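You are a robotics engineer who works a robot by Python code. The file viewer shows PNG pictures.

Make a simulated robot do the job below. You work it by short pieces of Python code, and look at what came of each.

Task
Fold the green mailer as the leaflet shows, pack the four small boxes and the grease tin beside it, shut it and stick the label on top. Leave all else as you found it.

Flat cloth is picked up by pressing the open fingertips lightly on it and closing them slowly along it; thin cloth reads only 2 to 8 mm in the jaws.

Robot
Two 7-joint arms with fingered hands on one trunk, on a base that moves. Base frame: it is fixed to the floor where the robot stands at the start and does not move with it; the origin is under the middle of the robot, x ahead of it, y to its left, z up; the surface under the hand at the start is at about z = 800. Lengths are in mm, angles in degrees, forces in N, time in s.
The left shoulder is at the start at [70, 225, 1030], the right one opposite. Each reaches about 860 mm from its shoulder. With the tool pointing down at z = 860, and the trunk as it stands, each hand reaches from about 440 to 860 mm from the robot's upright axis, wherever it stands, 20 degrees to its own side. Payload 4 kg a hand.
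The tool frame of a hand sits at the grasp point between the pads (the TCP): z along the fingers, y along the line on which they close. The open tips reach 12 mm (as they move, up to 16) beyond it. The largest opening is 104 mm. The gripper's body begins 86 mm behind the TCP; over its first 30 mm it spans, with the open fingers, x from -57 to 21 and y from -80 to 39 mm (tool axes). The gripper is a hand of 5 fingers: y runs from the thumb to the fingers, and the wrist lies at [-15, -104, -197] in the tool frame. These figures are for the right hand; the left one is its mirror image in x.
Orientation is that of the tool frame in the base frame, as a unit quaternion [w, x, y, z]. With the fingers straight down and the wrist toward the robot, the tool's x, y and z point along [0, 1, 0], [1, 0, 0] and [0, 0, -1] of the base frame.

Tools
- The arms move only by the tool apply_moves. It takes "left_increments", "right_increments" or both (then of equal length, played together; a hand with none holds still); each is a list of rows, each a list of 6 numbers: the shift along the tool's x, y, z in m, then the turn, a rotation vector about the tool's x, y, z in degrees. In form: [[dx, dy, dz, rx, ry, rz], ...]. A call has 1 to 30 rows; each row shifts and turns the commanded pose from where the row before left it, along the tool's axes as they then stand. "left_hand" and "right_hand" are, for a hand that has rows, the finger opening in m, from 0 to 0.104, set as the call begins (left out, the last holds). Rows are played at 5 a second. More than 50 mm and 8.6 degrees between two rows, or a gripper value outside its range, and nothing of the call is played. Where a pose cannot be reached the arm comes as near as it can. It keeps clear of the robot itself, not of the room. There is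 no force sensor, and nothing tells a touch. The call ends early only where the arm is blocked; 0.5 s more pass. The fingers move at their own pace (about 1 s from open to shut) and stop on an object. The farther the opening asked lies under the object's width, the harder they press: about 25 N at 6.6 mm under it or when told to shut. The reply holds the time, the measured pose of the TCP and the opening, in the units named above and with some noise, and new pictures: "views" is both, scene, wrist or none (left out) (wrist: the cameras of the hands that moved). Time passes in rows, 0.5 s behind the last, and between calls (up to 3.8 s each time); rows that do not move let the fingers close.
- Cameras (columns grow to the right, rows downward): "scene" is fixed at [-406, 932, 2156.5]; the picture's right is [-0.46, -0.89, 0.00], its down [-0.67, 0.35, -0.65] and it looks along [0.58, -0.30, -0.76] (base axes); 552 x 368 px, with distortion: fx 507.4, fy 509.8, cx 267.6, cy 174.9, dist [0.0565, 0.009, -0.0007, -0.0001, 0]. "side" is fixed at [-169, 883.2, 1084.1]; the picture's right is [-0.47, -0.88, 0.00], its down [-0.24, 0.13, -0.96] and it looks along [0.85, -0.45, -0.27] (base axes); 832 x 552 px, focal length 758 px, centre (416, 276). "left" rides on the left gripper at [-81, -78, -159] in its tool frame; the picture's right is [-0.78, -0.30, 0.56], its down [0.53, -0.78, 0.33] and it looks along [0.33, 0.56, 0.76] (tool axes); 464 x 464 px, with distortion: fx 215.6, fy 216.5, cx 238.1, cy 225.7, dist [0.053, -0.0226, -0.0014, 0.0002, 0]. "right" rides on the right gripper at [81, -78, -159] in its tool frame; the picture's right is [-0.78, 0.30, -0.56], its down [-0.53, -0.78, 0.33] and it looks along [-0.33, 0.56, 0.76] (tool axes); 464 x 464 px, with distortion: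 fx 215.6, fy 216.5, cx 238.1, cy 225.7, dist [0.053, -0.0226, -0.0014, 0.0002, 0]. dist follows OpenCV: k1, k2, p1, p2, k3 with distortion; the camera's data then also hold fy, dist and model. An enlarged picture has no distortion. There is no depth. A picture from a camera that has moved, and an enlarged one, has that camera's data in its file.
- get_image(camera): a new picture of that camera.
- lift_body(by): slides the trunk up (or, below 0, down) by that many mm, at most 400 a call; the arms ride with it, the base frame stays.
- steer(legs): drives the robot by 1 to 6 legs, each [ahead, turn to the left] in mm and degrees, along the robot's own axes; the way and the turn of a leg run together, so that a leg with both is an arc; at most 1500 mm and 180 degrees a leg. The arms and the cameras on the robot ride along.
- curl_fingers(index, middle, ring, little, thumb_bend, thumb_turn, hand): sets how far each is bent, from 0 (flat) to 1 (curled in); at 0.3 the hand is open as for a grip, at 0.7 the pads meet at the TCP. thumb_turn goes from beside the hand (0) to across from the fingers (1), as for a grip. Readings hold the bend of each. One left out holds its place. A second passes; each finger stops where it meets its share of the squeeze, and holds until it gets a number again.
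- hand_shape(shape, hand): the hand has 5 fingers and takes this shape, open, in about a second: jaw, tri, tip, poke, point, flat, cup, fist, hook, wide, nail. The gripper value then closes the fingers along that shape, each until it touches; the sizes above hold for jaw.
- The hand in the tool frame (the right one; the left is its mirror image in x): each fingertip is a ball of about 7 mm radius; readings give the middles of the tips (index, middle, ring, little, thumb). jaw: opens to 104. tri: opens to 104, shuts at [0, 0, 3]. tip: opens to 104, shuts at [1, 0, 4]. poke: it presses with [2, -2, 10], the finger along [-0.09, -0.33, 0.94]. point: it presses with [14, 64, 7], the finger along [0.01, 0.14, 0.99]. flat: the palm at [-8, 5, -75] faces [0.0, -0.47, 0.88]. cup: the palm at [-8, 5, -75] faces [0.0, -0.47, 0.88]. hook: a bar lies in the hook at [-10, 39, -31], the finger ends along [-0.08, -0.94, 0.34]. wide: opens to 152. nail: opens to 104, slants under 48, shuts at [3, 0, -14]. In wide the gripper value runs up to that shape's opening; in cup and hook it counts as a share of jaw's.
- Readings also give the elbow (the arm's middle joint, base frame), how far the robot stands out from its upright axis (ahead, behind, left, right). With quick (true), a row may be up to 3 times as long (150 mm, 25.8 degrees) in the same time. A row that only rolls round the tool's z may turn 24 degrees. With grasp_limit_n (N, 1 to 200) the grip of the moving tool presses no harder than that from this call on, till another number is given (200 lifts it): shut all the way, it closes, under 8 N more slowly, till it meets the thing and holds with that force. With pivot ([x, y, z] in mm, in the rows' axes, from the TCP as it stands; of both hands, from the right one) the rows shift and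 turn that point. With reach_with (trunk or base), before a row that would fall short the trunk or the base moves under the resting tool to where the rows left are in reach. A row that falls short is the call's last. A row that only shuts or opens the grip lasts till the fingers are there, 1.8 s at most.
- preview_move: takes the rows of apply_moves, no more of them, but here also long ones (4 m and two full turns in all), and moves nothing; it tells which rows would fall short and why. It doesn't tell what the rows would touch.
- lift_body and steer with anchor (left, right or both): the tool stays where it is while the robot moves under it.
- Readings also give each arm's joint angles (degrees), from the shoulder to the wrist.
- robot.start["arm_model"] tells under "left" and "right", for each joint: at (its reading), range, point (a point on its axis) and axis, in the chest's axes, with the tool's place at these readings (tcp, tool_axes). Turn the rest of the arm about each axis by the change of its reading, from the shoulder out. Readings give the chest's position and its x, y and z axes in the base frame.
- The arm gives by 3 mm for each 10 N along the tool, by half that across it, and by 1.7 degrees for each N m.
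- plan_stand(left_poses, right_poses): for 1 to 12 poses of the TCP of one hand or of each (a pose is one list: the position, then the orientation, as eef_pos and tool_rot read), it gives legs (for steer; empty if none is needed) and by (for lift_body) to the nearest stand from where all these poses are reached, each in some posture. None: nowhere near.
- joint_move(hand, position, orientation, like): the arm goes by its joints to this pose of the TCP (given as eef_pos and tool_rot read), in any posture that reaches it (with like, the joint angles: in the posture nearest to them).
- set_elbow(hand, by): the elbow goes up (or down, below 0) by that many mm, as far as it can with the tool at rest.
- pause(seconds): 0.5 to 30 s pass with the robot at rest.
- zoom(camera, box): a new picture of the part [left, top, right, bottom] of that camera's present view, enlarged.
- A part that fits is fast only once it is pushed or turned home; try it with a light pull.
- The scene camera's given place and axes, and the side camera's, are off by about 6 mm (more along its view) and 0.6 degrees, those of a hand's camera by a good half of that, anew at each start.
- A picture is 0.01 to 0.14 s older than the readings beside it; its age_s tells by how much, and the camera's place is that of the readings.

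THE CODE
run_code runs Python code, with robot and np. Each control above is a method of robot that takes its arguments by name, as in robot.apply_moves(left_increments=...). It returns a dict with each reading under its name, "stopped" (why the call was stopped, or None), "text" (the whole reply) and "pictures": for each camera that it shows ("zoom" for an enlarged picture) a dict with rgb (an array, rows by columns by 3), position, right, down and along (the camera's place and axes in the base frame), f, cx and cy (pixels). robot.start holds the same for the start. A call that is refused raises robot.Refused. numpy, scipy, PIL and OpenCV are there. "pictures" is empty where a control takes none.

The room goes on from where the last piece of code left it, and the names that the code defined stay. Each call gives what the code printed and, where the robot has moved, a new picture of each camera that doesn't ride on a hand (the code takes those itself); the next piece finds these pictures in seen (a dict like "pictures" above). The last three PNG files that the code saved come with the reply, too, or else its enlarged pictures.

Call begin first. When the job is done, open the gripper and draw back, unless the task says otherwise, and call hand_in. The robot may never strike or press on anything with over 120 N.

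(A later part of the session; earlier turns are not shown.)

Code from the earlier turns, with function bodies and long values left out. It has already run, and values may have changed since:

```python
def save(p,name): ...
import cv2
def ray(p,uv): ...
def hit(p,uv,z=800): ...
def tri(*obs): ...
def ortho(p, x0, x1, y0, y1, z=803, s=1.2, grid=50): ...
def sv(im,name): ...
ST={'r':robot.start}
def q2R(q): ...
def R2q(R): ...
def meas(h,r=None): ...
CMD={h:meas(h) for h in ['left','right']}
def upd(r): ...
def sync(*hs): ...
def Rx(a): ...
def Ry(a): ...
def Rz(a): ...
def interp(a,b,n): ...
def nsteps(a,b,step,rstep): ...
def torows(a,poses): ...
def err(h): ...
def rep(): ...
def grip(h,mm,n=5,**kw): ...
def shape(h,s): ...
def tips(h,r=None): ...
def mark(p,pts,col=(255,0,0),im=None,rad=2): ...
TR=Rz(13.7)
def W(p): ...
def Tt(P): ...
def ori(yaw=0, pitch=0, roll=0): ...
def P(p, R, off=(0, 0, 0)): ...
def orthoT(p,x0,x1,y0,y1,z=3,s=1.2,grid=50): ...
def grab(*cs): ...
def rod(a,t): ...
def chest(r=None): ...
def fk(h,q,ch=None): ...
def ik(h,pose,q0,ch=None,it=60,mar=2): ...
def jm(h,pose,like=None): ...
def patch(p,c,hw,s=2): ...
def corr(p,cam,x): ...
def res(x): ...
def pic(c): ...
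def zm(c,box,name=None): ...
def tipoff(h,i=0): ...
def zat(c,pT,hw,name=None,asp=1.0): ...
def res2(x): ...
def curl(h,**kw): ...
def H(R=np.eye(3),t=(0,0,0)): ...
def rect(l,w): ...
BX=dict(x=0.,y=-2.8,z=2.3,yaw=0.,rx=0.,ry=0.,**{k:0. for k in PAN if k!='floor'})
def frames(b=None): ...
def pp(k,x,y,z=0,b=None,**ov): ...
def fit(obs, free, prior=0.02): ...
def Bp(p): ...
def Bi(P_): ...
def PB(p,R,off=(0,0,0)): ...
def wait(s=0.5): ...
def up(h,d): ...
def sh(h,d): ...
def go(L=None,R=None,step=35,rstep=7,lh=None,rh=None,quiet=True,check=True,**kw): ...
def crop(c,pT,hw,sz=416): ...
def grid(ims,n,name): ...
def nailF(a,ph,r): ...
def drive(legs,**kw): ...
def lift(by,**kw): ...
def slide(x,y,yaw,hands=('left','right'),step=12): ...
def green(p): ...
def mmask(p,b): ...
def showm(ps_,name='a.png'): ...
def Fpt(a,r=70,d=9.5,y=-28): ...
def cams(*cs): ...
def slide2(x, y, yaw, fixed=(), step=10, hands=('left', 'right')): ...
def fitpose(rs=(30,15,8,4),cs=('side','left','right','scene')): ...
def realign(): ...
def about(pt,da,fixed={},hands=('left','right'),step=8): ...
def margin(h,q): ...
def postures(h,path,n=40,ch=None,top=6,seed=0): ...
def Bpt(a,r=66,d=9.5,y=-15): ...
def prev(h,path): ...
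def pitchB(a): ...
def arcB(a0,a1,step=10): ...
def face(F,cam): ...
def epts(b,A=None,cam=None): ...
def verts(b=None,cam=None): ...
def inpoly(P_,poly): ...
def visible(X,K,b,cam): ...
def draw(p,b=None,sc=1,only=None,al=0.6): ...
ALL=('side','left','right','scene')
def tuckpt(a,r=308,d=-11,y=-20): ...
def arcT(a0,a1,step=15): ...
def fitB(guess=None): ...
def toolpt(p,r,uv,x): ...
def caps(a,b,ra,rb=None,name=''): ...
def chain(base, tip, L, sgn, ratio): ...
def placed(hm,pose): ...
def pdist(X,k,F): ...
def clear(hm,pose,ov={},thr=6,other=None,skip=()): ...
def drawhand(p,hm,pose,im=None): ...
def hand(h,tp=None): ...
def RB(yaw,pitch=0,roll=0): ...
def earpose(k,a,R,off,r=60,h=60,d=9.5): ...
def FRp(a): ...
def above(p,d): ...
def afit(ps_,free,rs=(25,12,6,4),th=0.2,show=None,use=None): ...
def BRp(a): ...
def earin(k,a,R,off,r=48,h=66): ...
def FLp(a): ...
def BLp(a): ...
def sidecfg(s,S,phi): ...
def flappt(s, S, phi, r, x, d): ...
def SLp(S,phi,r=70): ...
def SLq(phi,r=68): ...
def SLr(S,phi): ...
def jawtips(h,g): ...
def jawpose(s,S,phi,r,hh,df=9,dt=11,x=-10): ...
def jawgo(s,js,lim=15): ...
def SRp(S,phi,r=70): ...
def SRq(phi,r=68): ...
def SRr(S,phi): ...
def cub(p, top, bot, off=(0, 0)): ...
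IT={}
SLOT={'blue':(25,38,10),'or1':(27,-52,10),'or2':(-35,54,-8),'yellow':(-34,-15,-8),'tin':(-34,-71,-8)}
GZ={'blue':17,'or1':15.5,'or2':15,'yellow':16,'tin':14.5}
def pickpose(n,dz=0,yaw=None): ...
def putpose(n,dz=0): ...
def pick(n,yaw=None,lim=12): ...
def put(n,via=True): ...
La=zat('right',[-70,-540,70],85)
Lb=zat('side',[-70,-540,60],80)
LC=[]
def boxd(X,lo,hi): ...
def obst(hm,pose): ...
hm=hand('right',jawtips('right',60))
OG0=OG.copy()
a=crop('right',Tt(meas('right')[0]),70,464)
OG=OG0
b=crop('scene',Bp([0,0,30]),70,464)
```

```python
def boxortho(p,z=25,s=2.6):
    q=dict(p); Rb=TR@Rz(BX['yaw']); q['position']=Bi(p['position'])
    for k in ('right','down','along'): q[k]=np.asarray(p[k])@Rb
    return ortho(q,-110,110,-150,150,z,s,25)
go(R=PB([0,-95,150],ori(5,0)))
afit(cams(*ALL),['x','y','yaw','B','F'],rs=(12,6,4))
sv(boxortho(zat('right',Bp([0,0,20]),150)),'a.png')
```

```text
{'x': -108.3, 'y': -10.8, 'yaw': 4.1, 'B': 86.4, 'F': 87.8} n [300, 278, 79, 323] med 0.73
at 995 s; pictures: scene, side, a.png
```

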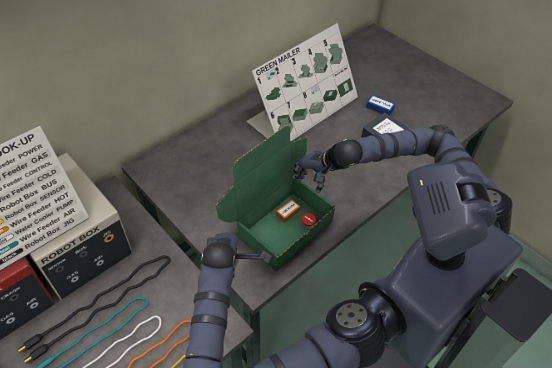

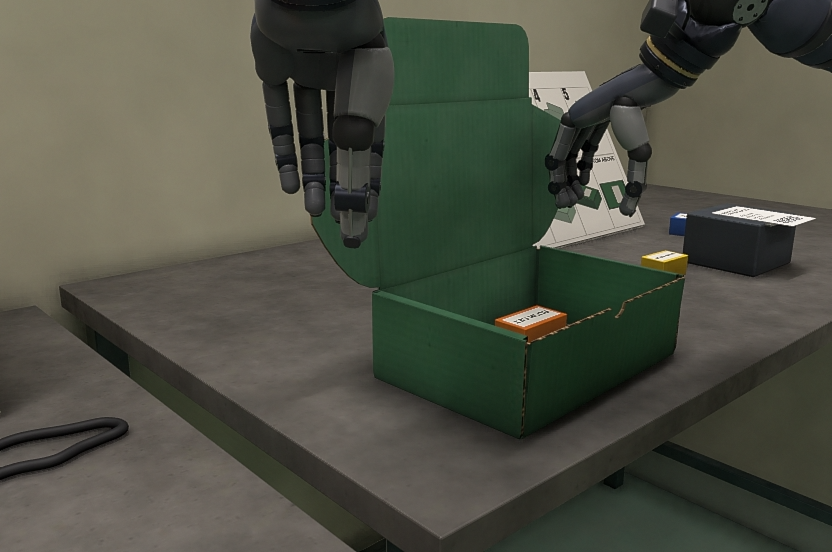

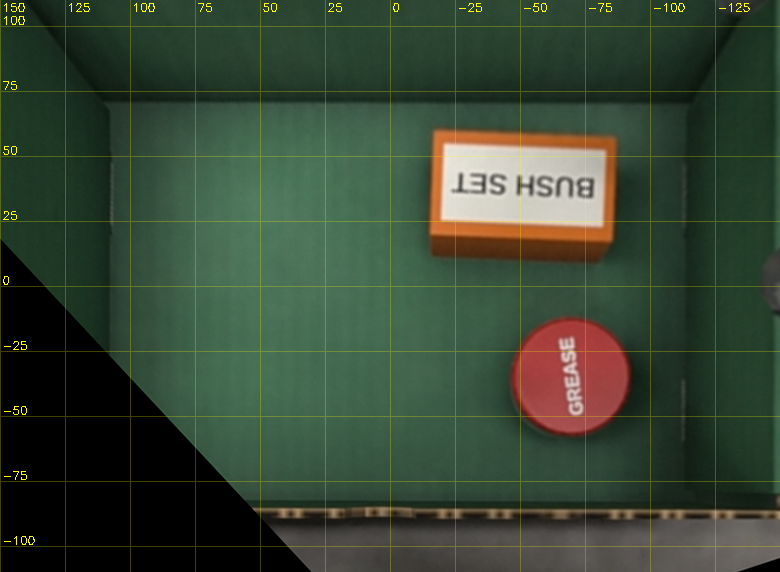

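```python
def put(n,via=True):
    w=IT[n][4]; x,y,pt=SLOT[n]
    hi=putpose(n,115); hi0=(hi[0]+TR@Rz(BX['yaw'])@np.array([min(0,-10-x),0,0]),hi[1])
    go(R=([P([-125,-330,150],ori(20,pt),OG)] if via else [])+[hi0],step=30)
    afit(cams(*ALL),['x','y','yaw'],rs=(12,6,4))
    go(R=[putpose(n,90),putpose(n,30)],step=16)
    for dz in (20,12,5,-0.5):
        go(R=putpose(n,dz),step=5); e=err('right')[0]
        if e[2]>4.5: print('held up at',dz,e); go(R=putpose(n,dz+12),step=5); return False
    print('err',e,ST['r']['right_finger_gap'])
    grip('right',w+6,n=5); go(R=putpose(n,35),step=9); 
    hi=putpose(n,125); go(R=[putpose(n,85),(hi[0]+TR@Rz(BX['yaw'])@np.array([min(0,-10-x),0,0]),hi[1])],step=20); return True
SLOT['yellow']=(-33,-10,0)
go(R=[P([-125,-300,150],ori(15,0)),pickpose('yellow',110)])
pick('yellow'); print(put('yellow'))
sv(boxortho(zat('right',Bp([0,0,20]),170)),'a.png')
```

```text
yellow gap 29.9 [-0.8 -0.7  0. ] [[6.0, 20.6, 4.6], [-11.4, 21.3, 4.2], [-27.7, 17.9, 0.0], [-43.2, 16.7, -12.5], [1.2, -25.1, 2.6]]
29.3
{'x': -108.6, 'y': -12.1, 'yaw': 4.0} n [281, 244, 183, 284] med 0.79
err [2.7 1.1 0.6] 28.6
True
at 1018 s; pictures: scene, side, a.png
```

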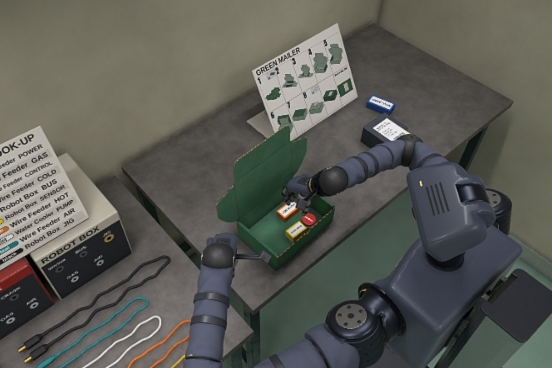

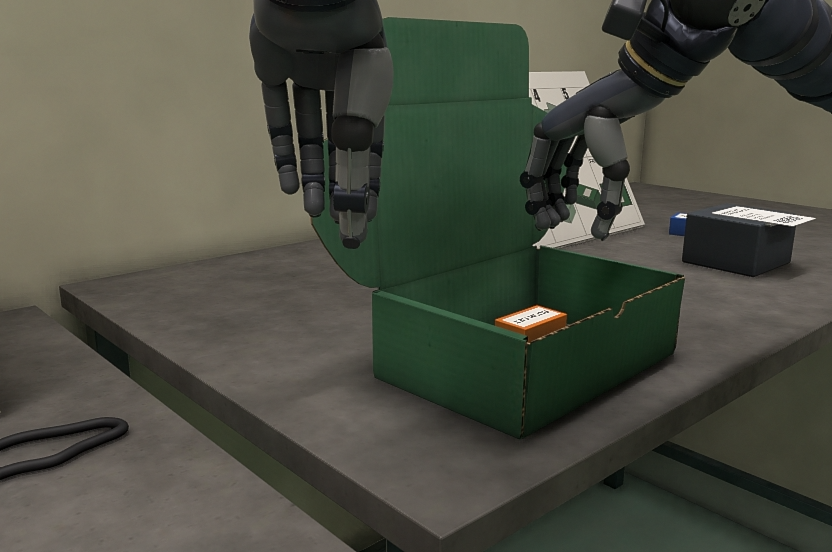

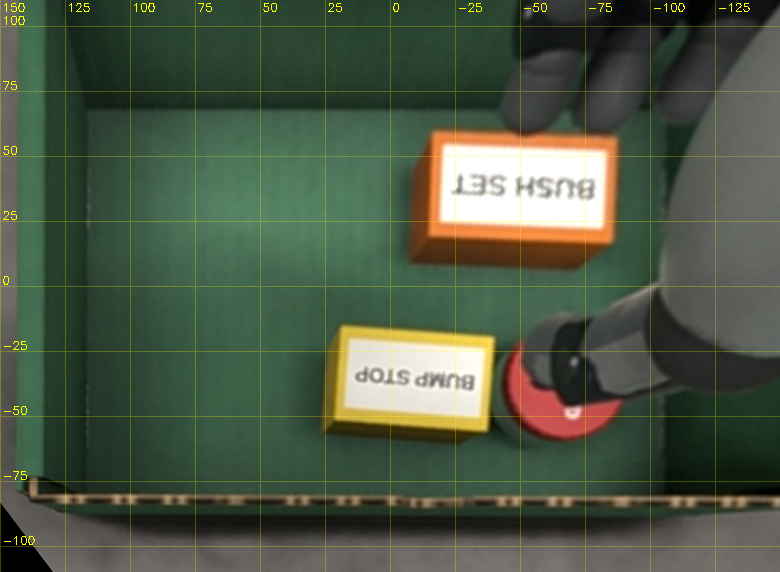

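```python
go(R=[P([-125,-330,190],ori(30,5)),P([-300,-420,170],ori(100,20)),P([-380,-420,170],ori(125,30))])
Ta=pic('right'); ch=Tt(ST['r']['chest position']); print(ch)
im=mark(Ta,[W([ch[0],ch[1],z]) for z in range(-600,401,100)],(255,0,0)); im=mark(Ta,[W([ch[0]+100,ch[1],z]) for z in range(-600,401,100)],(255,255,0),im)
sv(cv2.resize(im,None,fx=2,fy=2),'a.png'); print(ST['r']['stands out'])
```

```text
[-629.4   -5.9  357.6]
[510.0, 270.0, 619.0, 622.0]
at 1023 s; pictures: scene, side, a.png
```

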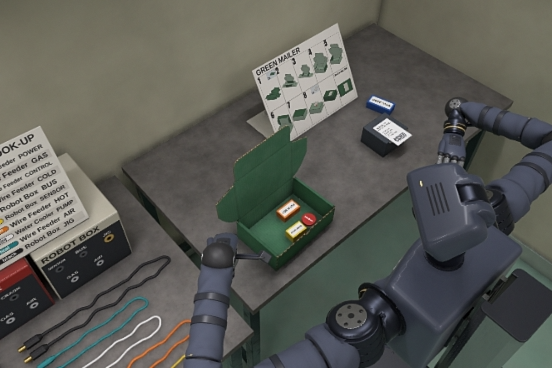

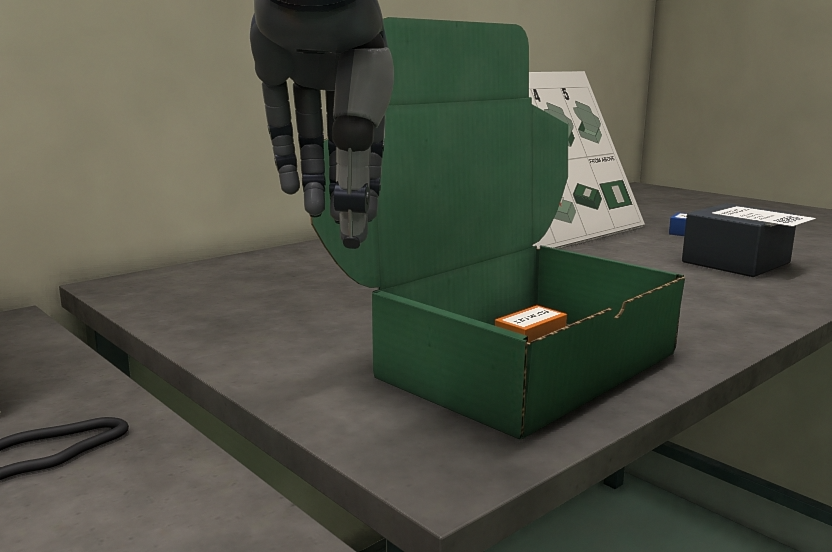

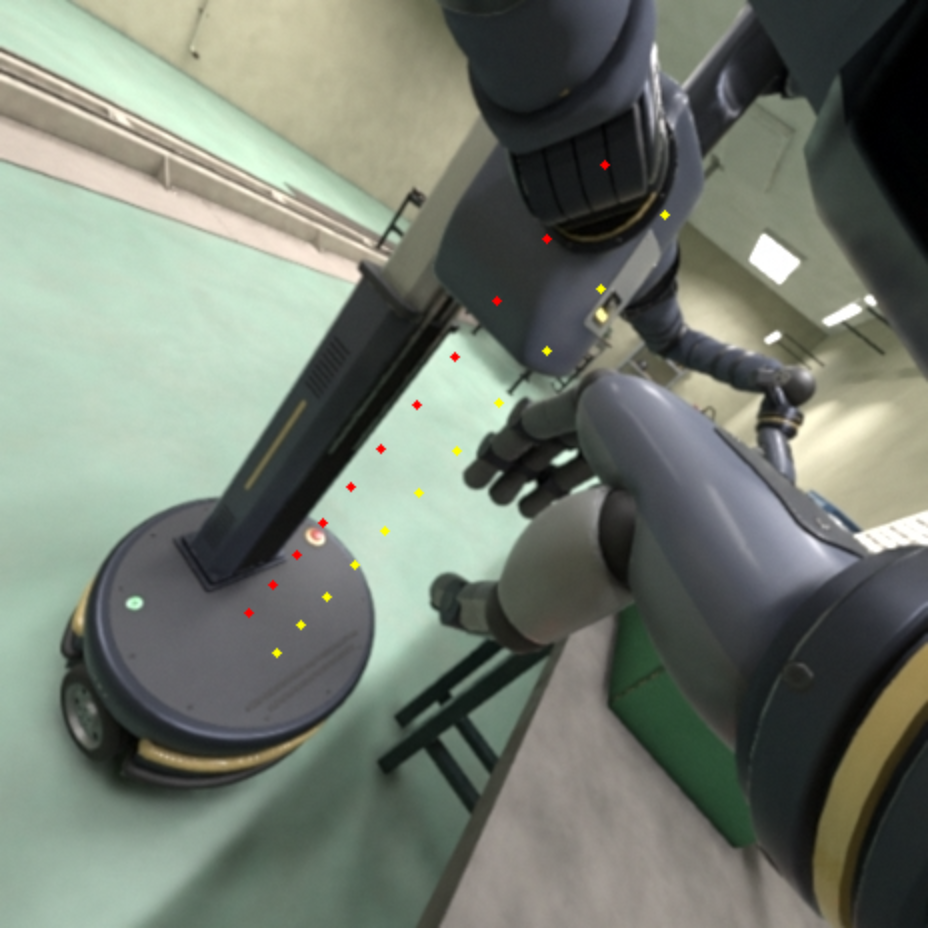

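```python
import inspect
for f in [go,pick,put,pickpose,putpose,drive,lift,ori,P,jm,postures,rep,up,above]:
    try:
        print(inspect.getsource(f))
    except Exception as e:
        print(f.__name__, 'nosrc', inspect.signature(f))
rep()
print(IT); print(BX)
ps=cams('scene','side')
print(type(ps))
```

```text
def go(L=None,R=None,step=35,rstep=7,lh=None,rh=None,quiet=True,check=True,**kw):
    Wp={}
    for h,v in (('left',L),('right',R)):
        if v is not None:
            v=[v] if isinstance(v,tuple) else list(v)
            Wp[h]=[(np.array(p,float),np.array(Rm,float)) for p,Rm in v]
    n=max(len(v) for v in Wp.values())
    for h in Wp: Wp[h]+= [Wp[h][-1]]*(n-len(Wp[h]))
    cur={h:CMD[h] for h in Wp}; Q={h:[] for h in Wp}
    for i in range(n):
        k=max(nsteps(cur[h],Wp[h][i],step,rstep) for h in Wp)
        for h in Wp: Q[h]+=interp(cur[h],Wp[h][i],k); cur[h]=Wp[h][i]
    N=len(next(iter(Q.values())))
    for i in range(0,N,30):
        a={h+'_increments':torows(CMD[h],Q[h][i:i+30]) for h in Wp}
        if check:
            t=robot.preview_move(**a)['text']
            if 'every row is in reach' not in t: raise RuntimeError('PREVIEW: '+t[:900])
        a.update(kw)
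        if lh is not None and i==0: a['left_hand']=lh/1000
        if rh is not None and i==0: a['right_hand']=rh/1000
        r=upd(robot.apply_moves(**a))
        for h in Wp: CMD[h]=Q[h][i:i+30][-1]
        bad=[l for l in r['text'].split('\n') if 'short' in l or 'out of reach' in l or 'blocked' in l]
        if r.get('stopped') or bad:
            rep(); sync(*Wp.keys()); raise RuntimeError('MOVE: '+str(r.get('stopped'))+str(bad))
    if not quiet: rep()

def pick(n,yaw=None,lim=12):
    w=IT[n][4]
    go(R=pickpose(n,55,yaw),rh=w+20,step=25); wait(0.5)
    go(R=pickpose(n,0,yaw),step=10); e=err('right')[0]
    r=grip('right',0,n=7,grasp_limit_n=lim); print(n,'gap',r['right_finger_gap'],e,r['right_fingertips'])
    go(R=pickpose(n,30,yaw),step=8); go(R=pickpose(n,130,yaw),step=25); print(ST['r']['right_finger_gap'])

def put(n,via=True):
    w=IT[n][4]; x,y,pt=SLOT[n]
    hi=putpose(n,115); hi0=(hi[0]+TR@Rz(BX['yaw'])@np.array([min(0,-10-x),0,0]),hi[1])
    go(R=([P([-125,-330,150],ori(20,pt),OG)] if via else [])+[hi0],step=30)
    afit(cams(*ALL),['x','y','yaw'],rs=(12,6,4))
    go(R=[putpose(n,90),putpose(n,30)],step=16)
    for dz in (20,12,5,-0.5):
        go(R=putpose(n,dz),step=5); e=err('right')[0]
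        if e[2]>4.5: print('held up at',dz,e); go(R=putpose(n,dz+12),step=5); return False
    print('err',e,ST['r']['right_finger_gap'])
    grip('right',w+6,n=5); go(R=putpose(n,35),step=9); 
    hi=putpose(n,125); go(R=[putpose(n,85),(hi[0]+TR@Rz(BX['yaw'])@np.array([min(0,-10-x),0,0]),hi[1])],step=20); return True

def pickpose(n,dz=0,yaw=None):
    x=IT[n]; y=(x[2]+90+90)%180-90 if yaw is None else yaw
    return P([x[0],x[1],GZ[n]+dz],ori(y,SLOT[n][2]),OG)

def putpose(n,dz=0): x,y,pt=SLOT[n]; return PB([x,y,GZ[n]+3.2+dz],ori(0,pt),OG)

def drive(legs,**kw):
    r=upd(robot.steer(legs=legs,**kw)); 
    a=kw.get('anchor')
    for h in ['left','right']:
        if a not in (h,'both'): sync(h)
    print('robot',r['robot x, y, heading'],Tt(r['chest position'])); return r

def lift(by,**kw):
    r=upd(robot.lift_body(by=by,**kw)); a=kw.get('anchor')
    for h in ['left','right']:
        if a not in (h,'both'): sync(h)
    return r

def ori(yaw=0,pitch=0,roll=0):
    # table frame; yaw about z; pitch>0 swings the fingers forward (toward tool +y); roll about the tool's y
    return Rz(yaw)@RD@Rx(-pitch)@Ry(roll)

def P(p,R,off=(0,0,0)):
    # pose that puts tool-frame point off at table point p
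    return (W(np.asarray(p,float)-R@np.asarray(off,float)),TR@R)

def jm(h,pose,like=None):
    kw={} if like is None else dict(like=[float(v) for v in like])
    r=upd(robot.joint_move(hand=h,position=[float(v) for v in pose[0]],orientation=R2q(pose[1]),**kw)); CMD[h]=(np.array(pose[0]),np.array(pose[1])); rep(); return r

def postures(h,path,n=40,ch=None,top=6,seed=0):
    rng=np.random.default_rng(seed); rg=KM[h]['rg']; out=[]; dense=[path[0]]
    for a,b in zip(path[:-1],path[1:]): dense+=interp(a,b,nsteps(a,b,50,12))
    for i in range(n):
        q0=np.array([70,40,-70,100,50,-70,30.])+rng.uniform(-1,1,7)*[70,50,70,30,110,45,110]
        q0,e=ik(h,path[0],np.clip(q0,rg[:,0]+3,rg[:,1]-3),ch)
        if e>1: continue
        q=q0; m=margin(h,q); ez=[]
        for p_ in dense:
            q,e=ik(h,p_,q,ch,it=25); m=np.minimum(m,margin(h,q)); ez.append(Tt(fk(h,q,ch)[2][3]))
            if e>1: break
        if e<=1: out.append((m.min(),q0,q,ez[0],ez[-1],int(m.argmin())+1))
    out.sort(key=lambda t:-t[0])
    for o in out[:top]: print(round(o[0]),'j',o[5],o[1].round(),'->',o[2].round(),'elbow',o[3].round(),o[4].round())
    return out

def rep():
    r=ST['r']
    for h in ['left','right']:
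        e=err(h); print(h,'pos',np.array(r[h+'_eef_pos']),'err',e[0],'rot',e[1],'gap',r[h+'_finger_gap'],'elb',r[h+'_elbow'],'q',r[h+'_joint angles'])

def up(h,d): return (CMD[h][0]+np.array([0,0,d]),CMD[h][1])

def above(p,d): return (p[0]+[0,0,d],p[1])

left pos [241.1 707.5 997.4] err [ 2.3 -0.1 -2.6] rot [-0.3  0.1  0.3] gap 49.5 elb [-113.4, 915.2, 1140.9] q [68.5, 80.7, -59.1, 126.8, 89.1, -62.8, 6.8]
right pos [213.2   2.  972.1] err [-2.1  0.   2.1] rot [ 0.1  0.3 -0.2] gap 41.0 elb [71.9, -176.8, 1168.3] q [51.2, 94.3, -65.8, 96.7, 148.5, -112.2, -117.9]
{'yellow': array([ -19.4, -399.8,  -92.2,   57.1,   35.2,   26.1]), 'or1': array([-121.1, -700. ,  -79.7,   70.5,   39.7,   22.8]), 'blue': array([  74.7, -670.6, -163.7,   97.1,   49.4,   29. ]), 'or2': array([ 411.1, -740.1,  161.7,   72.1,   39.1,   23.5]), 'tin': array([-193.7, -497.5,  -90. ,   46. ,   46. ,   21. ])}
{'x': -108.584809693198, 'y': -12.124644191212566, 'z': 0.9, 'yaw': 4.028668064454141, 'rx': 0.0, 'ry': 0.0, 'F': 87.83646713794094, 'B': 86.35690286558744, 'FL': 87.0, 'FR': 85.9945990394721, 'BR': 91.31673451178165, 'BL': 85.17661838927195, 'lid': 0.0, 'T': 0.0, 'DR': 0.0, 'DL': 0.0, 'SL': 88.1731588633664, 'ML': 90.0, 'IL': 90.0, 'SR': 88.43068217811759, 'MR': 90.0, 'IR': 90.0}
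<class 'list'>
at 1023 s; pictures: none, as the robot has not moved
```

```python
print(ALL, SLOT, GZ)
from PIL import Image
for c in ['scene','side','right']:
    p=pic(c); Image.fromarray(p['rgb']).resize((p['rgb'].shape[1]*2,p['rgb'].shape[0]*2),Image.LANCZOS).save(f'v_{c}.png')
```

```text
('side', 'left', 'right', 'scene') {'blue': (25, 38, 10), 'or1': (27, -52, 10), 'or2': (-35, 54, -8), 'yellow': (-33, -10, 0), 'tin': (-35, -71, -6)} {'blue': 17, 'or1': 15.5, 'or2': 15, 'yellow': 16, 'tin': 13.5}
at 1023 s; pictures: v_scene.png, v_side.png, v_right.png
```

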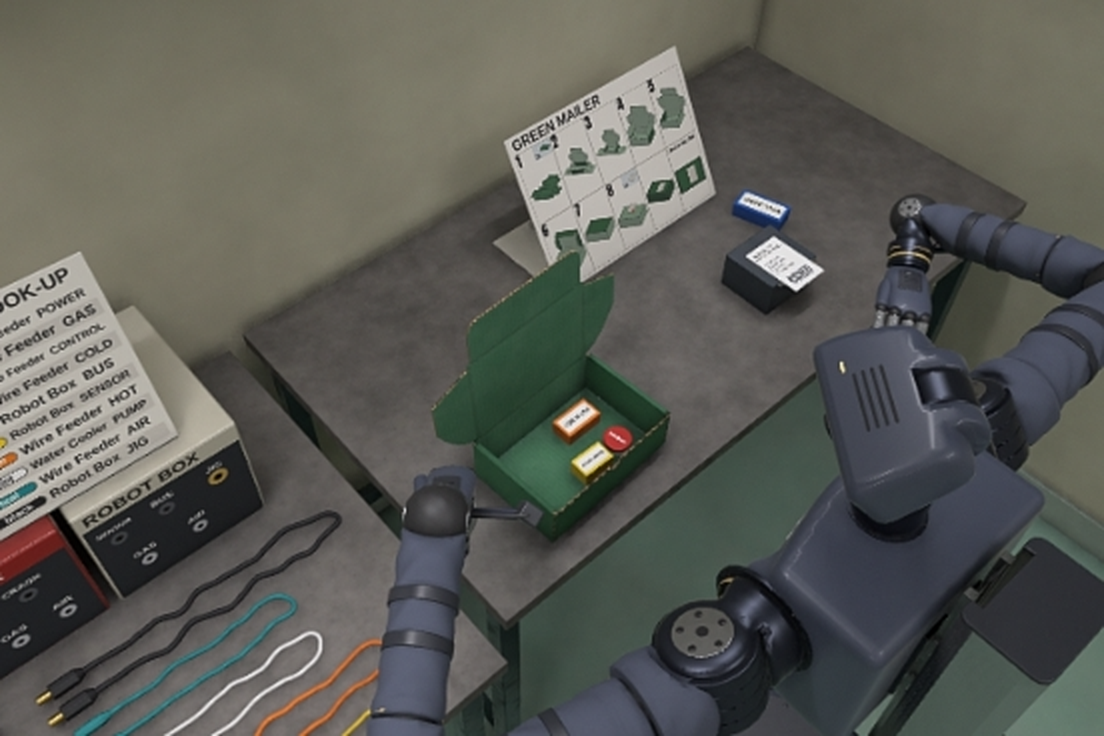

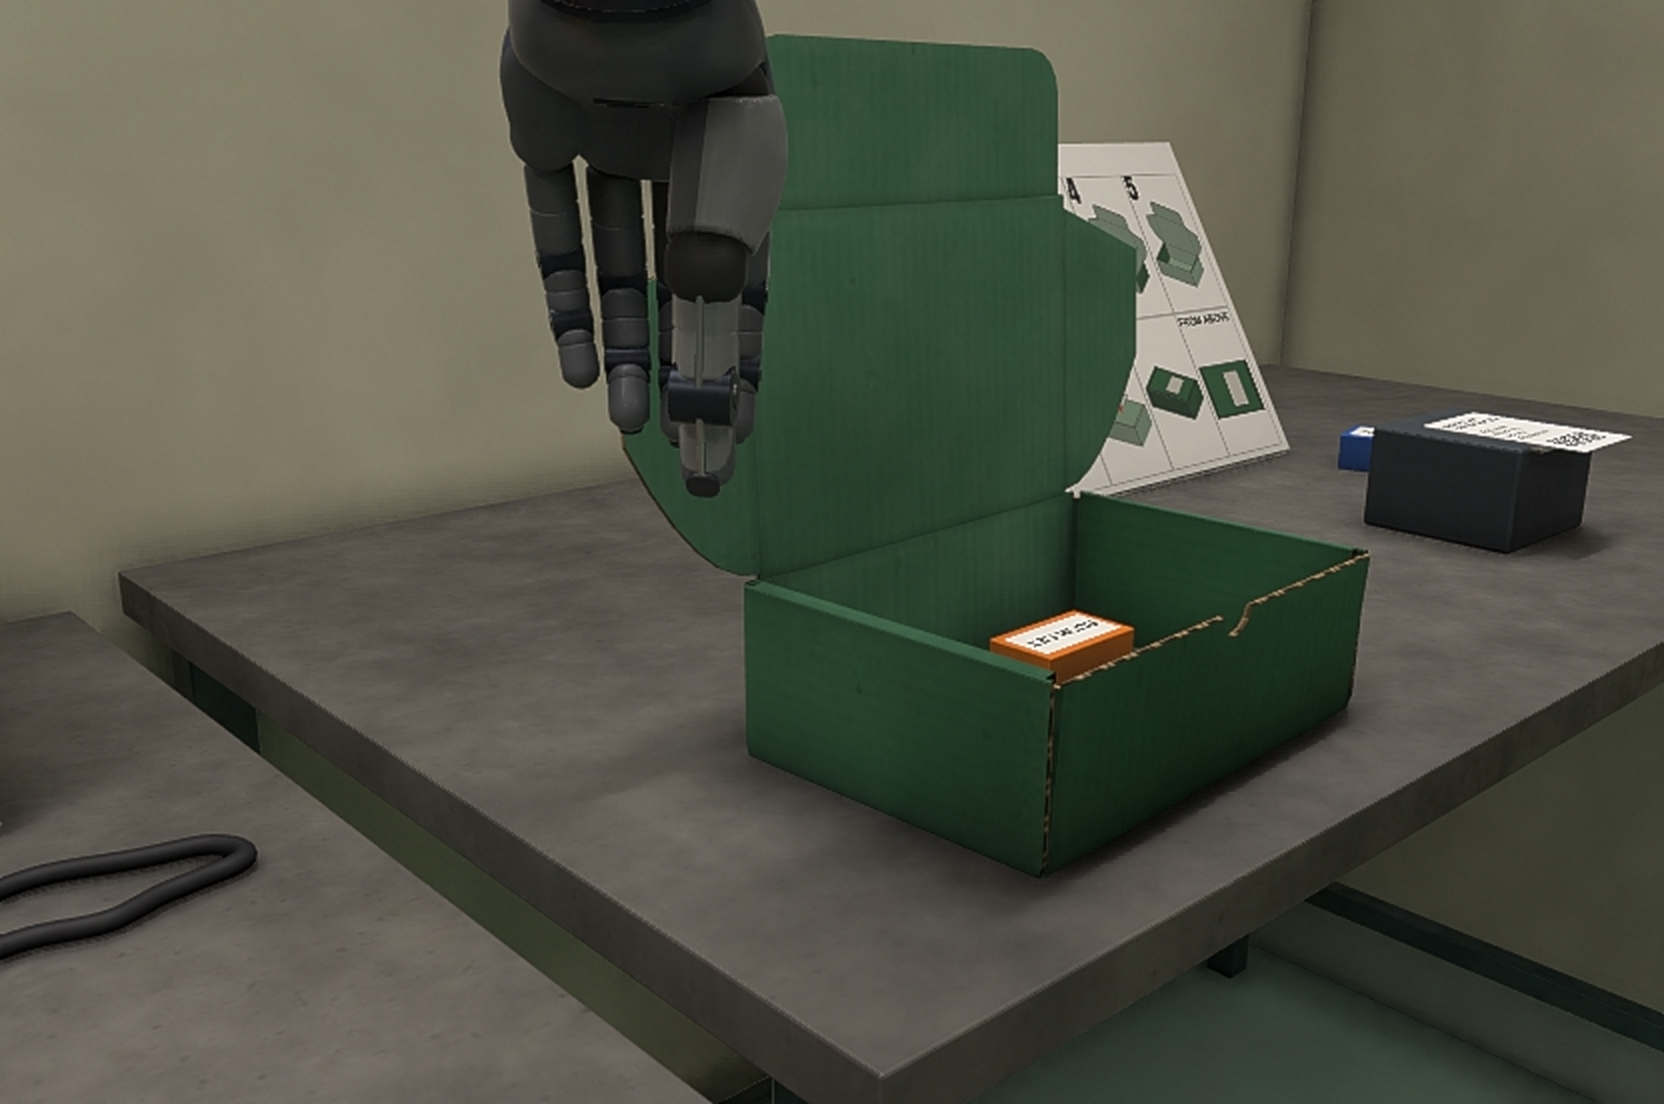

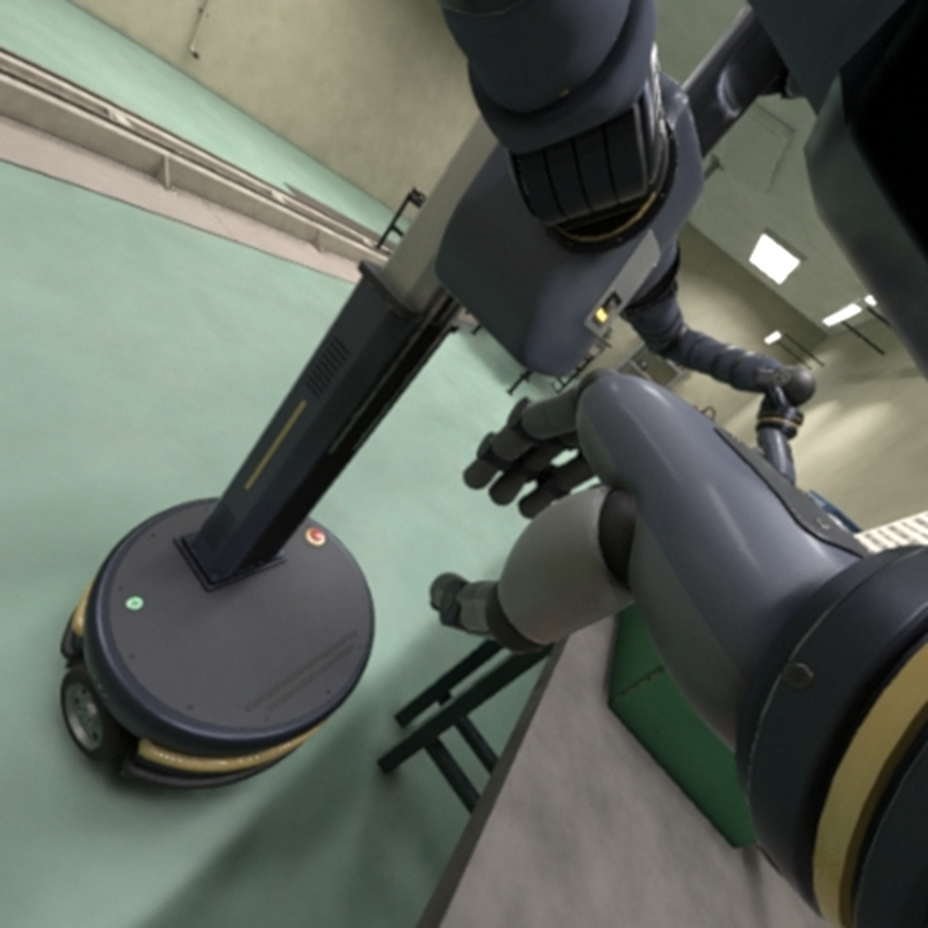

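```python
print(chest())
def chT(x,y,z=358,hd=0): return (W([x,y,z]),TR@Rz(hd))
o=IT['or2']
for roll in (25,-25):
    print(roll, ori(72,0,roll)[:,2].round(2))
for st in [(-300,-560,358,0),(-330,-580,358,15),(-380,-620,358,30)]:
  for roll in (20,35):
    Rg=ori(71.7,0,roll)
    if Rg[0,2]<0: Rg=ori(71.7,0,-roll)
    g=P([o[0],o[1],16],Rg,OG); print(st,roll,'wrist',Tt(g[0]+g[1]@np.array([-15,-104,-197])).round())
    postures('right',[P([o[0]-250,o[1]-30,180],Rg,OG),P([o[0]-30,o[1],120],Rg,OG),g],n=15,ch=chT(*st),top=2)
```

```text
(array([-125.1,  345.2, 1157.6]), array([[ 1. , -0.2,  0. ],
       [ 0.2,  1. ,  0. ],
       [ 0. ,  0. ,  1. ]]))
25 [-0.4  0.1 -0.9]
-25 [ 0.4 -0.1 -0.9]
(-300, -560, 358, 0) 20 wrist [ 323. -821.  208.]
15 j 4 [ 36.  55. -21. 129.  75. -81. -26.] -> [ 52.  23. -38.  60.  64. -62. -65.] elbow [ -101. -1052.   211.] [  24. -901.  181.]
15 j 4 [ 78.  73. -74. 129.  83. -55. -21.] -> [ 68.  32. -76.  60.  92. -45. -60.] elbow [ -116. -1095.   340.] [  41. -943.  254.]
(-300, -560, 358, 0) 35 wrist [ 278. -806.  187.]
5 j 4 [ 78.  76. -79. 139.  60. -50. -11.] -> [ 69.  38. -86.  74.  72. -28. -44.] elbow [ -134. -1101.   342.] [  25. -971.  261.]
5 j 4 [ 28.  59. -21. 139.  60. -72. -26.] -> [ 45.  27. -39.  74.  54. -50. -62.] elbow [ -130. -1065.   212.] [  -8. -923.  155.]
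(-330, -580, 358, 15) 20 wrist [ 323. -821.  208.]
10 j 4 [ 12.  47.  16. 134.  70. -97. -30.] -> [ 39.  31. -14.  69.  56. -69. -64.] elbow [ -78. -999.  145.] [  26. -891.  149.]
10 j 4 [  3.  66.  13. 134.  77. -77. -24.] -> [ 42.  39. -28.  69.  66. -61. -60.] elbow [ -100. -1066.   230.] [  31. -923.  176.]
(-330, -580, 358, 15) 35 wrist [ 278. -806.  187.]
(-380, -620, 358, 30) 20 wrist [ 323. -821.  208.]
10 j 4 [   3.   42.   36.  134.   67. -105.  -33.] -> [ 31.  38.   3.  68.  54. -70. -66.] elbow [ -69. -964.  120.] [  25. -884.  146.]
10 j 4 [ -8.  52.  38. 134.  72. -92. -28.] -> [ 31.  47. -10.  68.  65. -62. -61.] elbow [  -85. -1017.   163.] [  30. -917.  172.]
(-380, -620, 358, 30) 35 wrist [ 278. -806.  187.]
at 1023 s; pictures: none, as the robot has not moved
```

```python
OGL=[4,0,3.5]
st=(-340,-510,358,0); ch=chT(*st)
Rg=ori(71.7,0,-25)
g=P([o[0],o[1],16],Rg,OG)
out=postures('right',[P([120,-760,200],ori(60,0,-15),OG),P([o[0]-40,o[1],120],Rg,OG),g],n=25,ch=ch,top=5)
b=IT['blue']
print('left')
out=postures('left',[P([0,-390,220],ori(-60,0),OGL),P([b[0],b[1],140],ori(-73.7,10),OGL),P([b[0],b[1],17],ori(-73.7,10),OGL)],n=25,ch=ch,top=5)
print('left from now')
q=np.array(ST['r']['left_joint angles']); 
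tg=P([-629+340,-6+120,220],ori(-60,0),OGL)
for p_ in interp(CMD['left'],tg,8):
    q,e=ik('left',p_,q); 
print(q.round(),e,Tt(fk('left',q)[2][3]).round())
for p_ in interp(P([0,-390,220],ori(-60,0),OGL),P([b[0],b[1],140],ori(-73.7,10),OGL),6)+[P([b[0],b[1],17],ori(-73.7,10),OGL)]:
    q,e=ik('left',p_,q,ch); print(q.round(),round(e,1),Tt(fk('left',q,ch)[2][3]).round())
print('right from now')
q=np.array(ST['r']['right_joint angles']); 
tg=P([-629+460,-6-250,200],ori(60,0,-15),OG)
for p_ in interp(CMD['right'],tg,8):
    q,e=ik('right',p_,q); print(q.round(),round(e,1),Tt(fk('right',q)[2][3]).round())
```

```text
16 j 4 [ 32.  46.  -5. 128.  71. -98. -21.] -> [ 54.  18. -26.  47.  60. -62. -81.] elbow [-130. -969.  171.] [  -3. -832.  189.]
16 j 4 [ 35.  56. -13. 128.  76. -88. -18.] -> [ 56.  21. -33.  47.  66. -59. -80.] elbow [ -147. -1006.   214.] [  -2. -843.  197.]
16 j 4 [ 81.  77. -72. 128.  87. -60. -13.] -> [ 68.  29. -72.  47.  98. -45. -77.] elbow [ -179. -1053.   349.] [   7. -881.  253.]
16 j 4 [ 42.  66. -26. 128.  81. -76. -15.] -> [ 58.  23. -41.  47.  72. -56. -78.] elbow [ -162. -1034.   265.] [  -1. -854.  207.]
16 j 4 [ 122.   77. -117.  128.   91.  -50.  -13.] -> [ 78.  30. -99.  47. 123. -35. -82.] elbow [ -185. -1052.   400.] [  19. -884.  296.]
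left
left from now
[ 73.  60. -54. 142.  90. -75.  21.] 7.67244112463187 [-381.  495.  316.]
[ 72.  50. -59. 141.  79. -74.  26.] 0.1 [-54. -42. 299.]
[ 71.  41. -63. 137.  72. -74.  28.] 0.0 [-21. -81. 283.]
[ 70.  33. -67. 131.  66. -72.  27.] 0.0 [   2. -120.  269.]
[ 69.  26. -70. 125.  62. -69.  26.] 0.0 [  18. -159.  256.]
[ 68.  19. -72. 117.  59. -66.  23.] 0.0 [  28. -198.  246.]
[ 67.  12. -74. 109.  57. -62.  19.] 0.0 [  34. -236.  238.]
[ 56.  13. -82. 102.  47. -49.  15.] 0.0 [   2. -228.  178.]
right from now
[  53.   95.  -64.  100.  149. -103. -110.] 0.0 [-564. -562.  370.]
[  54.   95.  -63.  104.  148.  -93. -103.] 0.0 [-568. -562.  373.]
[ 55.  96. -61. 108. 146. -83. -94.] 0.1 [-569. -562.  374.]
[ 56.  95. -59. 113. 141. -73. -84.] 0.1 [-566. -562.  373.]
[ 57.  93. -56. 118. 132. -65. -70.] 0.2 [-557. -562.  367.]
[ 58.  89. -54. 122. 119. -59. -53.] 0.0 [-538. -561.  356.]
[ 61.  83. -52. 125. 102. -59. -33.] 0.0 [-507. -557.  340.]
[ 64.  75. -53. 127.  85. -65. -14.] 0.0 [-464. -546.  324.]
at 1023 s; pictures: none, as the robot has not moved
```

```python
def sim(h,path,q=None,ch=None,start=None,show=True):
    q=np.array(ST['r'][h+'_joint angles'] if q is None else q,float); a=start or CMD[h]
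    for b_ in path:
        m=999; em=0
        for p_ in interp(a,b_,nsteps(a,b_,35,7)):
            q,e=ik(h,p_,q,ch); m=min(m,margin(h,q).min()); em=max(em,e)
        a=b_
        if show: print(h,q.round(),'e',round(em,1),'mar',round(m),'elb',Tt(fk(h,q,ch)[2][3]).round(),'wr',Tt(fk(h,q,ch)[2][5]).round())
    return q
for tg in [P([-629+200,-6+580,170],ori(10,0),OGL),P([-629+170,-6+600,170],ori(30,0),OGL)]:
    sim('left',[P([-300,450,200],ori(-15,0),OGL),tg])
q=sim('right',[P([-200,-330,200],ori(40,5),OG),P([-150,-400,190],ori(-20,10),OG)])
ch=chT(-489,-6,358)
sim('right',[P([b[0],b[1],150],ori(-73.7,10),OG),pickpose('blue',0,-73.7),P([b[0],b[1],150],ori(-73.7,10),OG),P([-125,-330,160],ori(-20,10),OG)],q=q,ch=ch,start=P([-10,-400,190],ori(-20,10),OG));
```

```text
left [ 69. 123. -69. 128. 107. -49. -10.] e 0.0 mar 13 elb [-707.  506.  423.] wr [-398.  488.  401.]
left [ 75. 145. -86. 121. 110. -43. -19.] e 0.0 mar 2 elb [-806.  427.  427.] wr [-534.  567.  371.]
left [ 69. 123. -69. 128. 107. -49. -10.] e 0.0 mar 13 elb [-707.  506.  423.] wr [-398.  488.  401.]
left [ 155.  145.  -90.  123.   60. -113.   -8.] e 7.8 mar 2 elb [-665.  425.  122.] wr [-549.  557.  378.]
right [ 48.  94. -43. 125. 102. -51. -11.] e 0.2 mar 8 elb [-560. -562.  375.] wr [-286. -417.  391.]
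right [ 47.  85. -42. 130.  48. -75.  67.] e 0.0 mar 13 elb [-522. -559.  340.] wr [-283. -363.  370.]
right [ 57.  64. -44.  72.  27. -85.  72.] e 0.0 mar 18 elb [-281. -523.  284.] wr [  25. -541.  330.]
right [ 46.  59. -47.  63.  23. -71.  82.] e 0.0 mar 33 elb [-280. -508.  241.] wr [  25. -541.  197.]
right [ 57.  64. -44.  72.  27. -85.  72.] e 0.0 mar 30 elb [-281. -523.  284.] wr [  25. -541.  330.]
right [ 29.  87. -27. 142.  56. -83.  74.] e 54.1 mar 2 elb [-390. -560.  342.] wr [-190. -323.  363.]
at 1023 s; pictures: none, as the robot has not moved
```

```python
LP=P([-629+370,-6+480,420],ori(0,45),OGL)
sim('left',[P([-220,380,300],ori(-20,20),OGL),LP])
go(L=[P([-220,380,300],ori(-20,20),OGL),LP],R=[P([-180,-380,200],ori(40,5),OG),P([-120,-450,190],ori(-30,10),OG)],quiet=False)
drive([[140,0]])
go(R=P([b[0],b[1],150],ori(-73.7,10),OG),rh=70,quiet=False)
p=pic('right'); save(p,'a.png'); z=zat('right',[b[0],b[1],15],70,'b.png')
```

```text
left [ 75. 114. -59. 130. 107. -42.  -2.] e 0.0 mar 14 elb [-668.  528.  399.] wr [-373.  447.  453.]
left [ 86. 133. -60. 130. 107. -26.   3.] e 0.0 mar 13 elb [-767.  474.  383.] wr [-475.  485.  488.]
left pos [ 121.4  896.6 1221.4] err [ 1.7  1.9 -1.1] rot [ 0.1  0.2 -0.1] gap 49.5 elb [-372.7, 782.6, 1183.6] q [85.9, 132.5, -60.1, 129.9, 106.7, -26.6, 3.2]
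right pos [474.9  39.3 994.3] err [-0.6  0.9  0.9] rot [ 0.1 -0.2 -0.2] gap 41.0 elb [128.7, -159.9, 1133.3] q [53.8, 82.3, -48.8, 120.4, 45.4, -77.6, 68.6]
robot [14.3, 376.7, 13.9] [-487.2   -4.8  359. ]
left pos [ 256.7  931.2 1220.3] err [-1.2  0.7 -0.5] rot [-0.1  0.1  0. ] gap 49.5 elb [-237.1, 813.0, 1184.4] q [86.1, 132.8, -61.1, 130.3, 106.4, -25.9, 2.9]
right pos [ 718.4 -129.   952. ] err [-1.1  2.3 -1.4] rot [-0.1  0.1 -0.4] gap 69.2 elb [335.6, -77.0, 1094.5] q [58.3, 65.4, -48.7, 72.0, 28.9, -84.2, 74.1]
at 1033 s; pictures: scene, side, a.png, b.png
```

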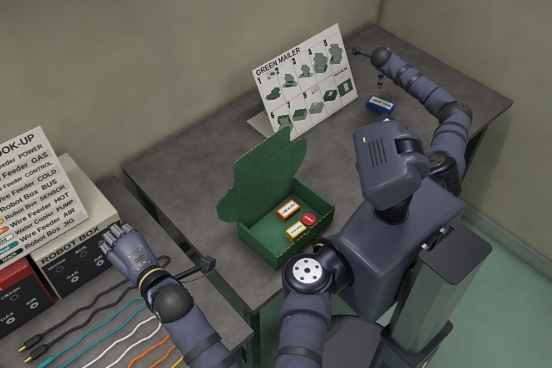

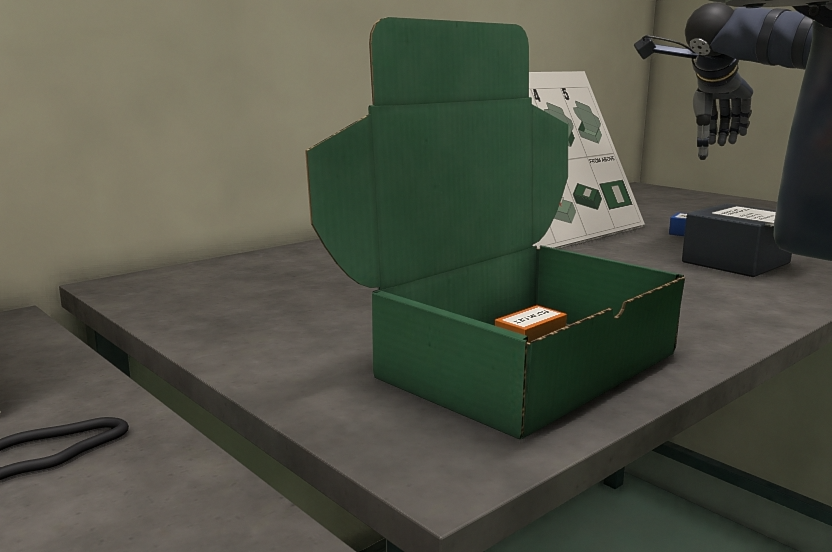

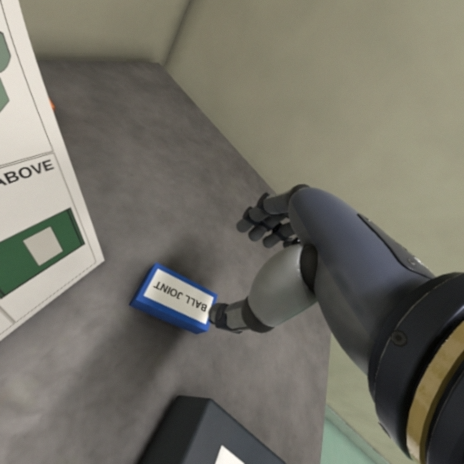

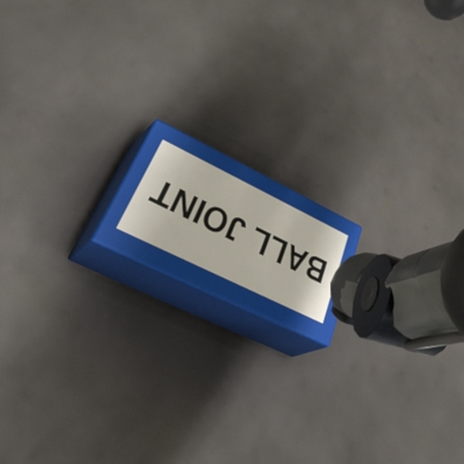

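```python
x=cub(z,[(157,120),(362,226),(330,345),(90,240)],{3:(68,260),2:(293,356)})
print(IT['blue'])
if np.linalg.norm(x[:2]-IT['blue'][:2])<6:
    IT['blue'][:2]=(IT['blue'][:2]+x[:2])/2
    hm=hand('right'); print(obst(hm,pickpose('blue',0,-73.7)))
    pick('blue',yaw=-73.7)
    p=pic('right'); save(p,'a.png')
```

```text
[  75.2 -667.6 -163.4   96.6   48.8   28.6] px 1.5
[  74.7 -670.6 -163.7   97.1   49.4   29. ]
(63, np.str_('palm'), 39)
blue gap 45.5 [ 1.  -0.2 -1.6] [[6.5, 29.6, 4.0], [-10.9, 29.6, 3.2], [-26.7, 29.3, 0.0], [-42.0, 27.6, -12.5], [1.4, -31.3, 3.1]]
44.8
at 1042 s; pictures: scene, side, a.png
```

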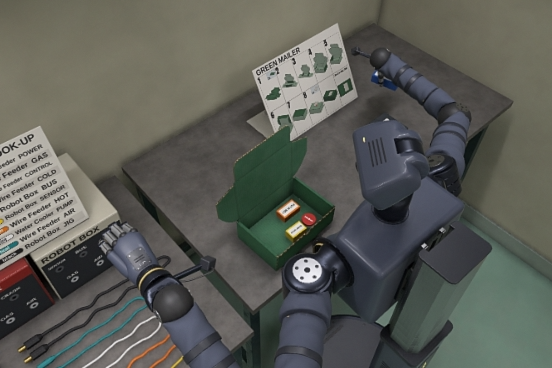

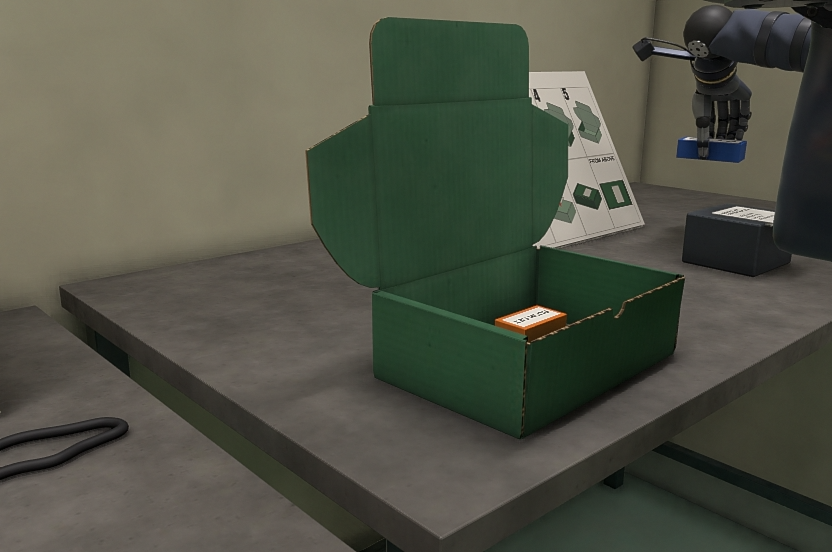

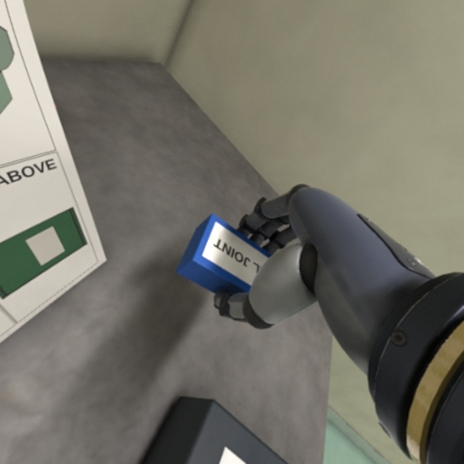

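```python
drive([[-140,0]])
for xs,pt in ((25,10),(28,10),(31,10)):
    SLOT['blue']=(xs,42,pt)
    print(xs,'|',clear(hand('right'),putpose('blue',0),thr=10),'|',clear(hand('right',jawtips('right',55)),putpose('blue',0),thr=10),'|',clear(hand('right',jawtips('right',55)),putpose('blue',60),thr=10))
SLOT['blue']=(28,42,10)
sim('right',[P([-100,-480,170],ori(-30,10),OG),P([-125,-330,160],ori(10,10),OG),putpose('blue',115),putpose('blue',0)]);
```

```text
robot [-118.2, 347.0, 13.3] [-628.4   -5.4  362.6]
25 | floor:thumb3:5 B:middle1:6 B:middle2:6 table:thumb3:7 | floor:thumb3:5 B:middle1:4 B:middle2:4 B:middle3:7 B:ring1:10 B:ring2:9 B:ring3:9 table:thumb3:7 | lid:middle1:8 lid:middle2:8
28 | floor:thumb3:5 B:middle1:3 B:middle2:3 B:middle3:8 B:ring1:9 B:ring2:9 table:thumb3:7 | floor:thumb3:5 B:index2:9 B:index3:9 B:middle1:1 B:middle2:1 B:middle3:4 B:ring1:7 B:ring2:6 B:ring3:6 table:thumb3:7 | lid:middle1:5 lid:middle2:5 lid:middle3:8
31 | floor:thumb3:5 B:middle1:1 B:middle2:1 B:middle3:5 B:ring1:6 B:ring2:6 B:ring3:8 lid:middle1:10 table:thumb3:7 | floor:thumb3:5 B:index1:8 B:index2:6 B:index3:6 B:middle1:-1 B:middle2:-1 B:middle3:1 B:ring1:4 B:ring2:3 B:ring3:3 lid:middle1:8 lid:middle2:9 lid:ring1:10 lid:ring2:10 table:thumb3:7 | B:middle2:10 B:middle3:10 lid:index2:10 lid:index3:10 lid:middle1:2 lid:middle2:2 lid:middle3:5 lid:ring1:8 lid:ring2:7 lid:ring3:7
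right [ 47.  81. -46. 113.  44. -71.  65.] e 0.0 mar 31 elb [-504. -555.  330.] wr [-225. -421.  350.]
right [ 46.  81. -48. 125.  56. -54.  40.] e 0.0 mar 19 elb [-504. -555.  327.] wr [-259. -365.  340.]
right [ 61.  11. -68. 106.  18. -97.  68.] e 0.0 mar 15 elb [-270. -277.  210.] wr [-220.   11.  315.]
right [ 52.  13. -76.  99.   9. -84.  72.] e 0.0 mar 21 elb [-301. -287.  164.] wr [-220.   11.  200.]
at 1044 s; pictures: scene, side
```

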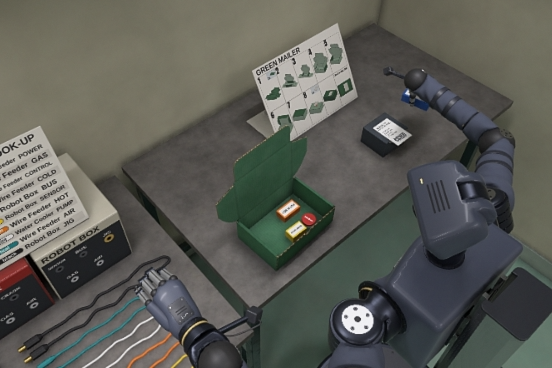

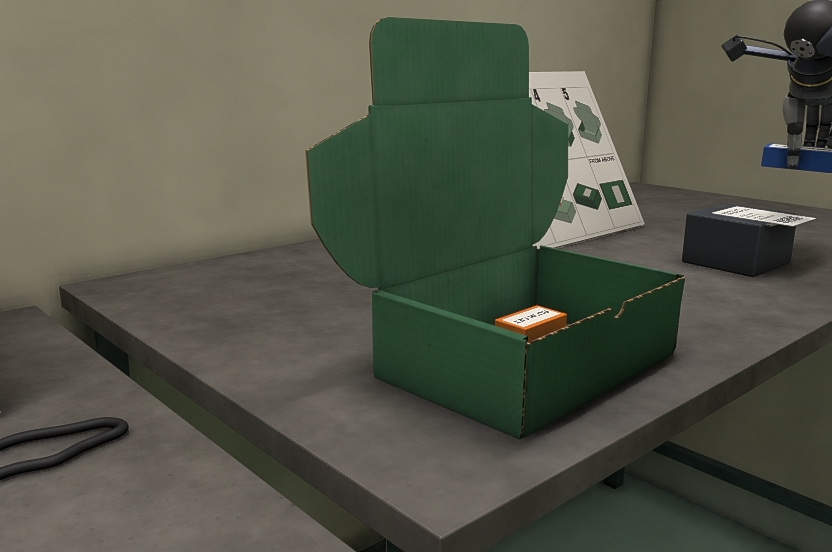

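```python
SLOT['blue']=(25,42,10)
go(R=[P([-100,-490,170],ori(-30,10),OG),P([-135,-330,165],ori(10,10),OG)],step=28)
ok=put('blue',via=False); print(ok)
afit(cams(*ALL),['x','y','yaw'],rs=(12,6,4))
p=pic('right'); save(p,'a.png'); sv(boxortho(p,z=30),'b.png'); z=zat('scene',[-108,-12,30],70,'c.png')
```

```text
{'x': -109.0, 'y': -11.5, 'yaw': 3.9} n [311, 229, 301] med 0.76
err [2.1 1.4 1.1] 44.0
True
{'x': -107.8, 'y': -12.2, 'yaw': 4.0} n [326, 230, 300] med 0.72
at 1060 s; pictures: scene, side, a.png, b.png, c.png
```

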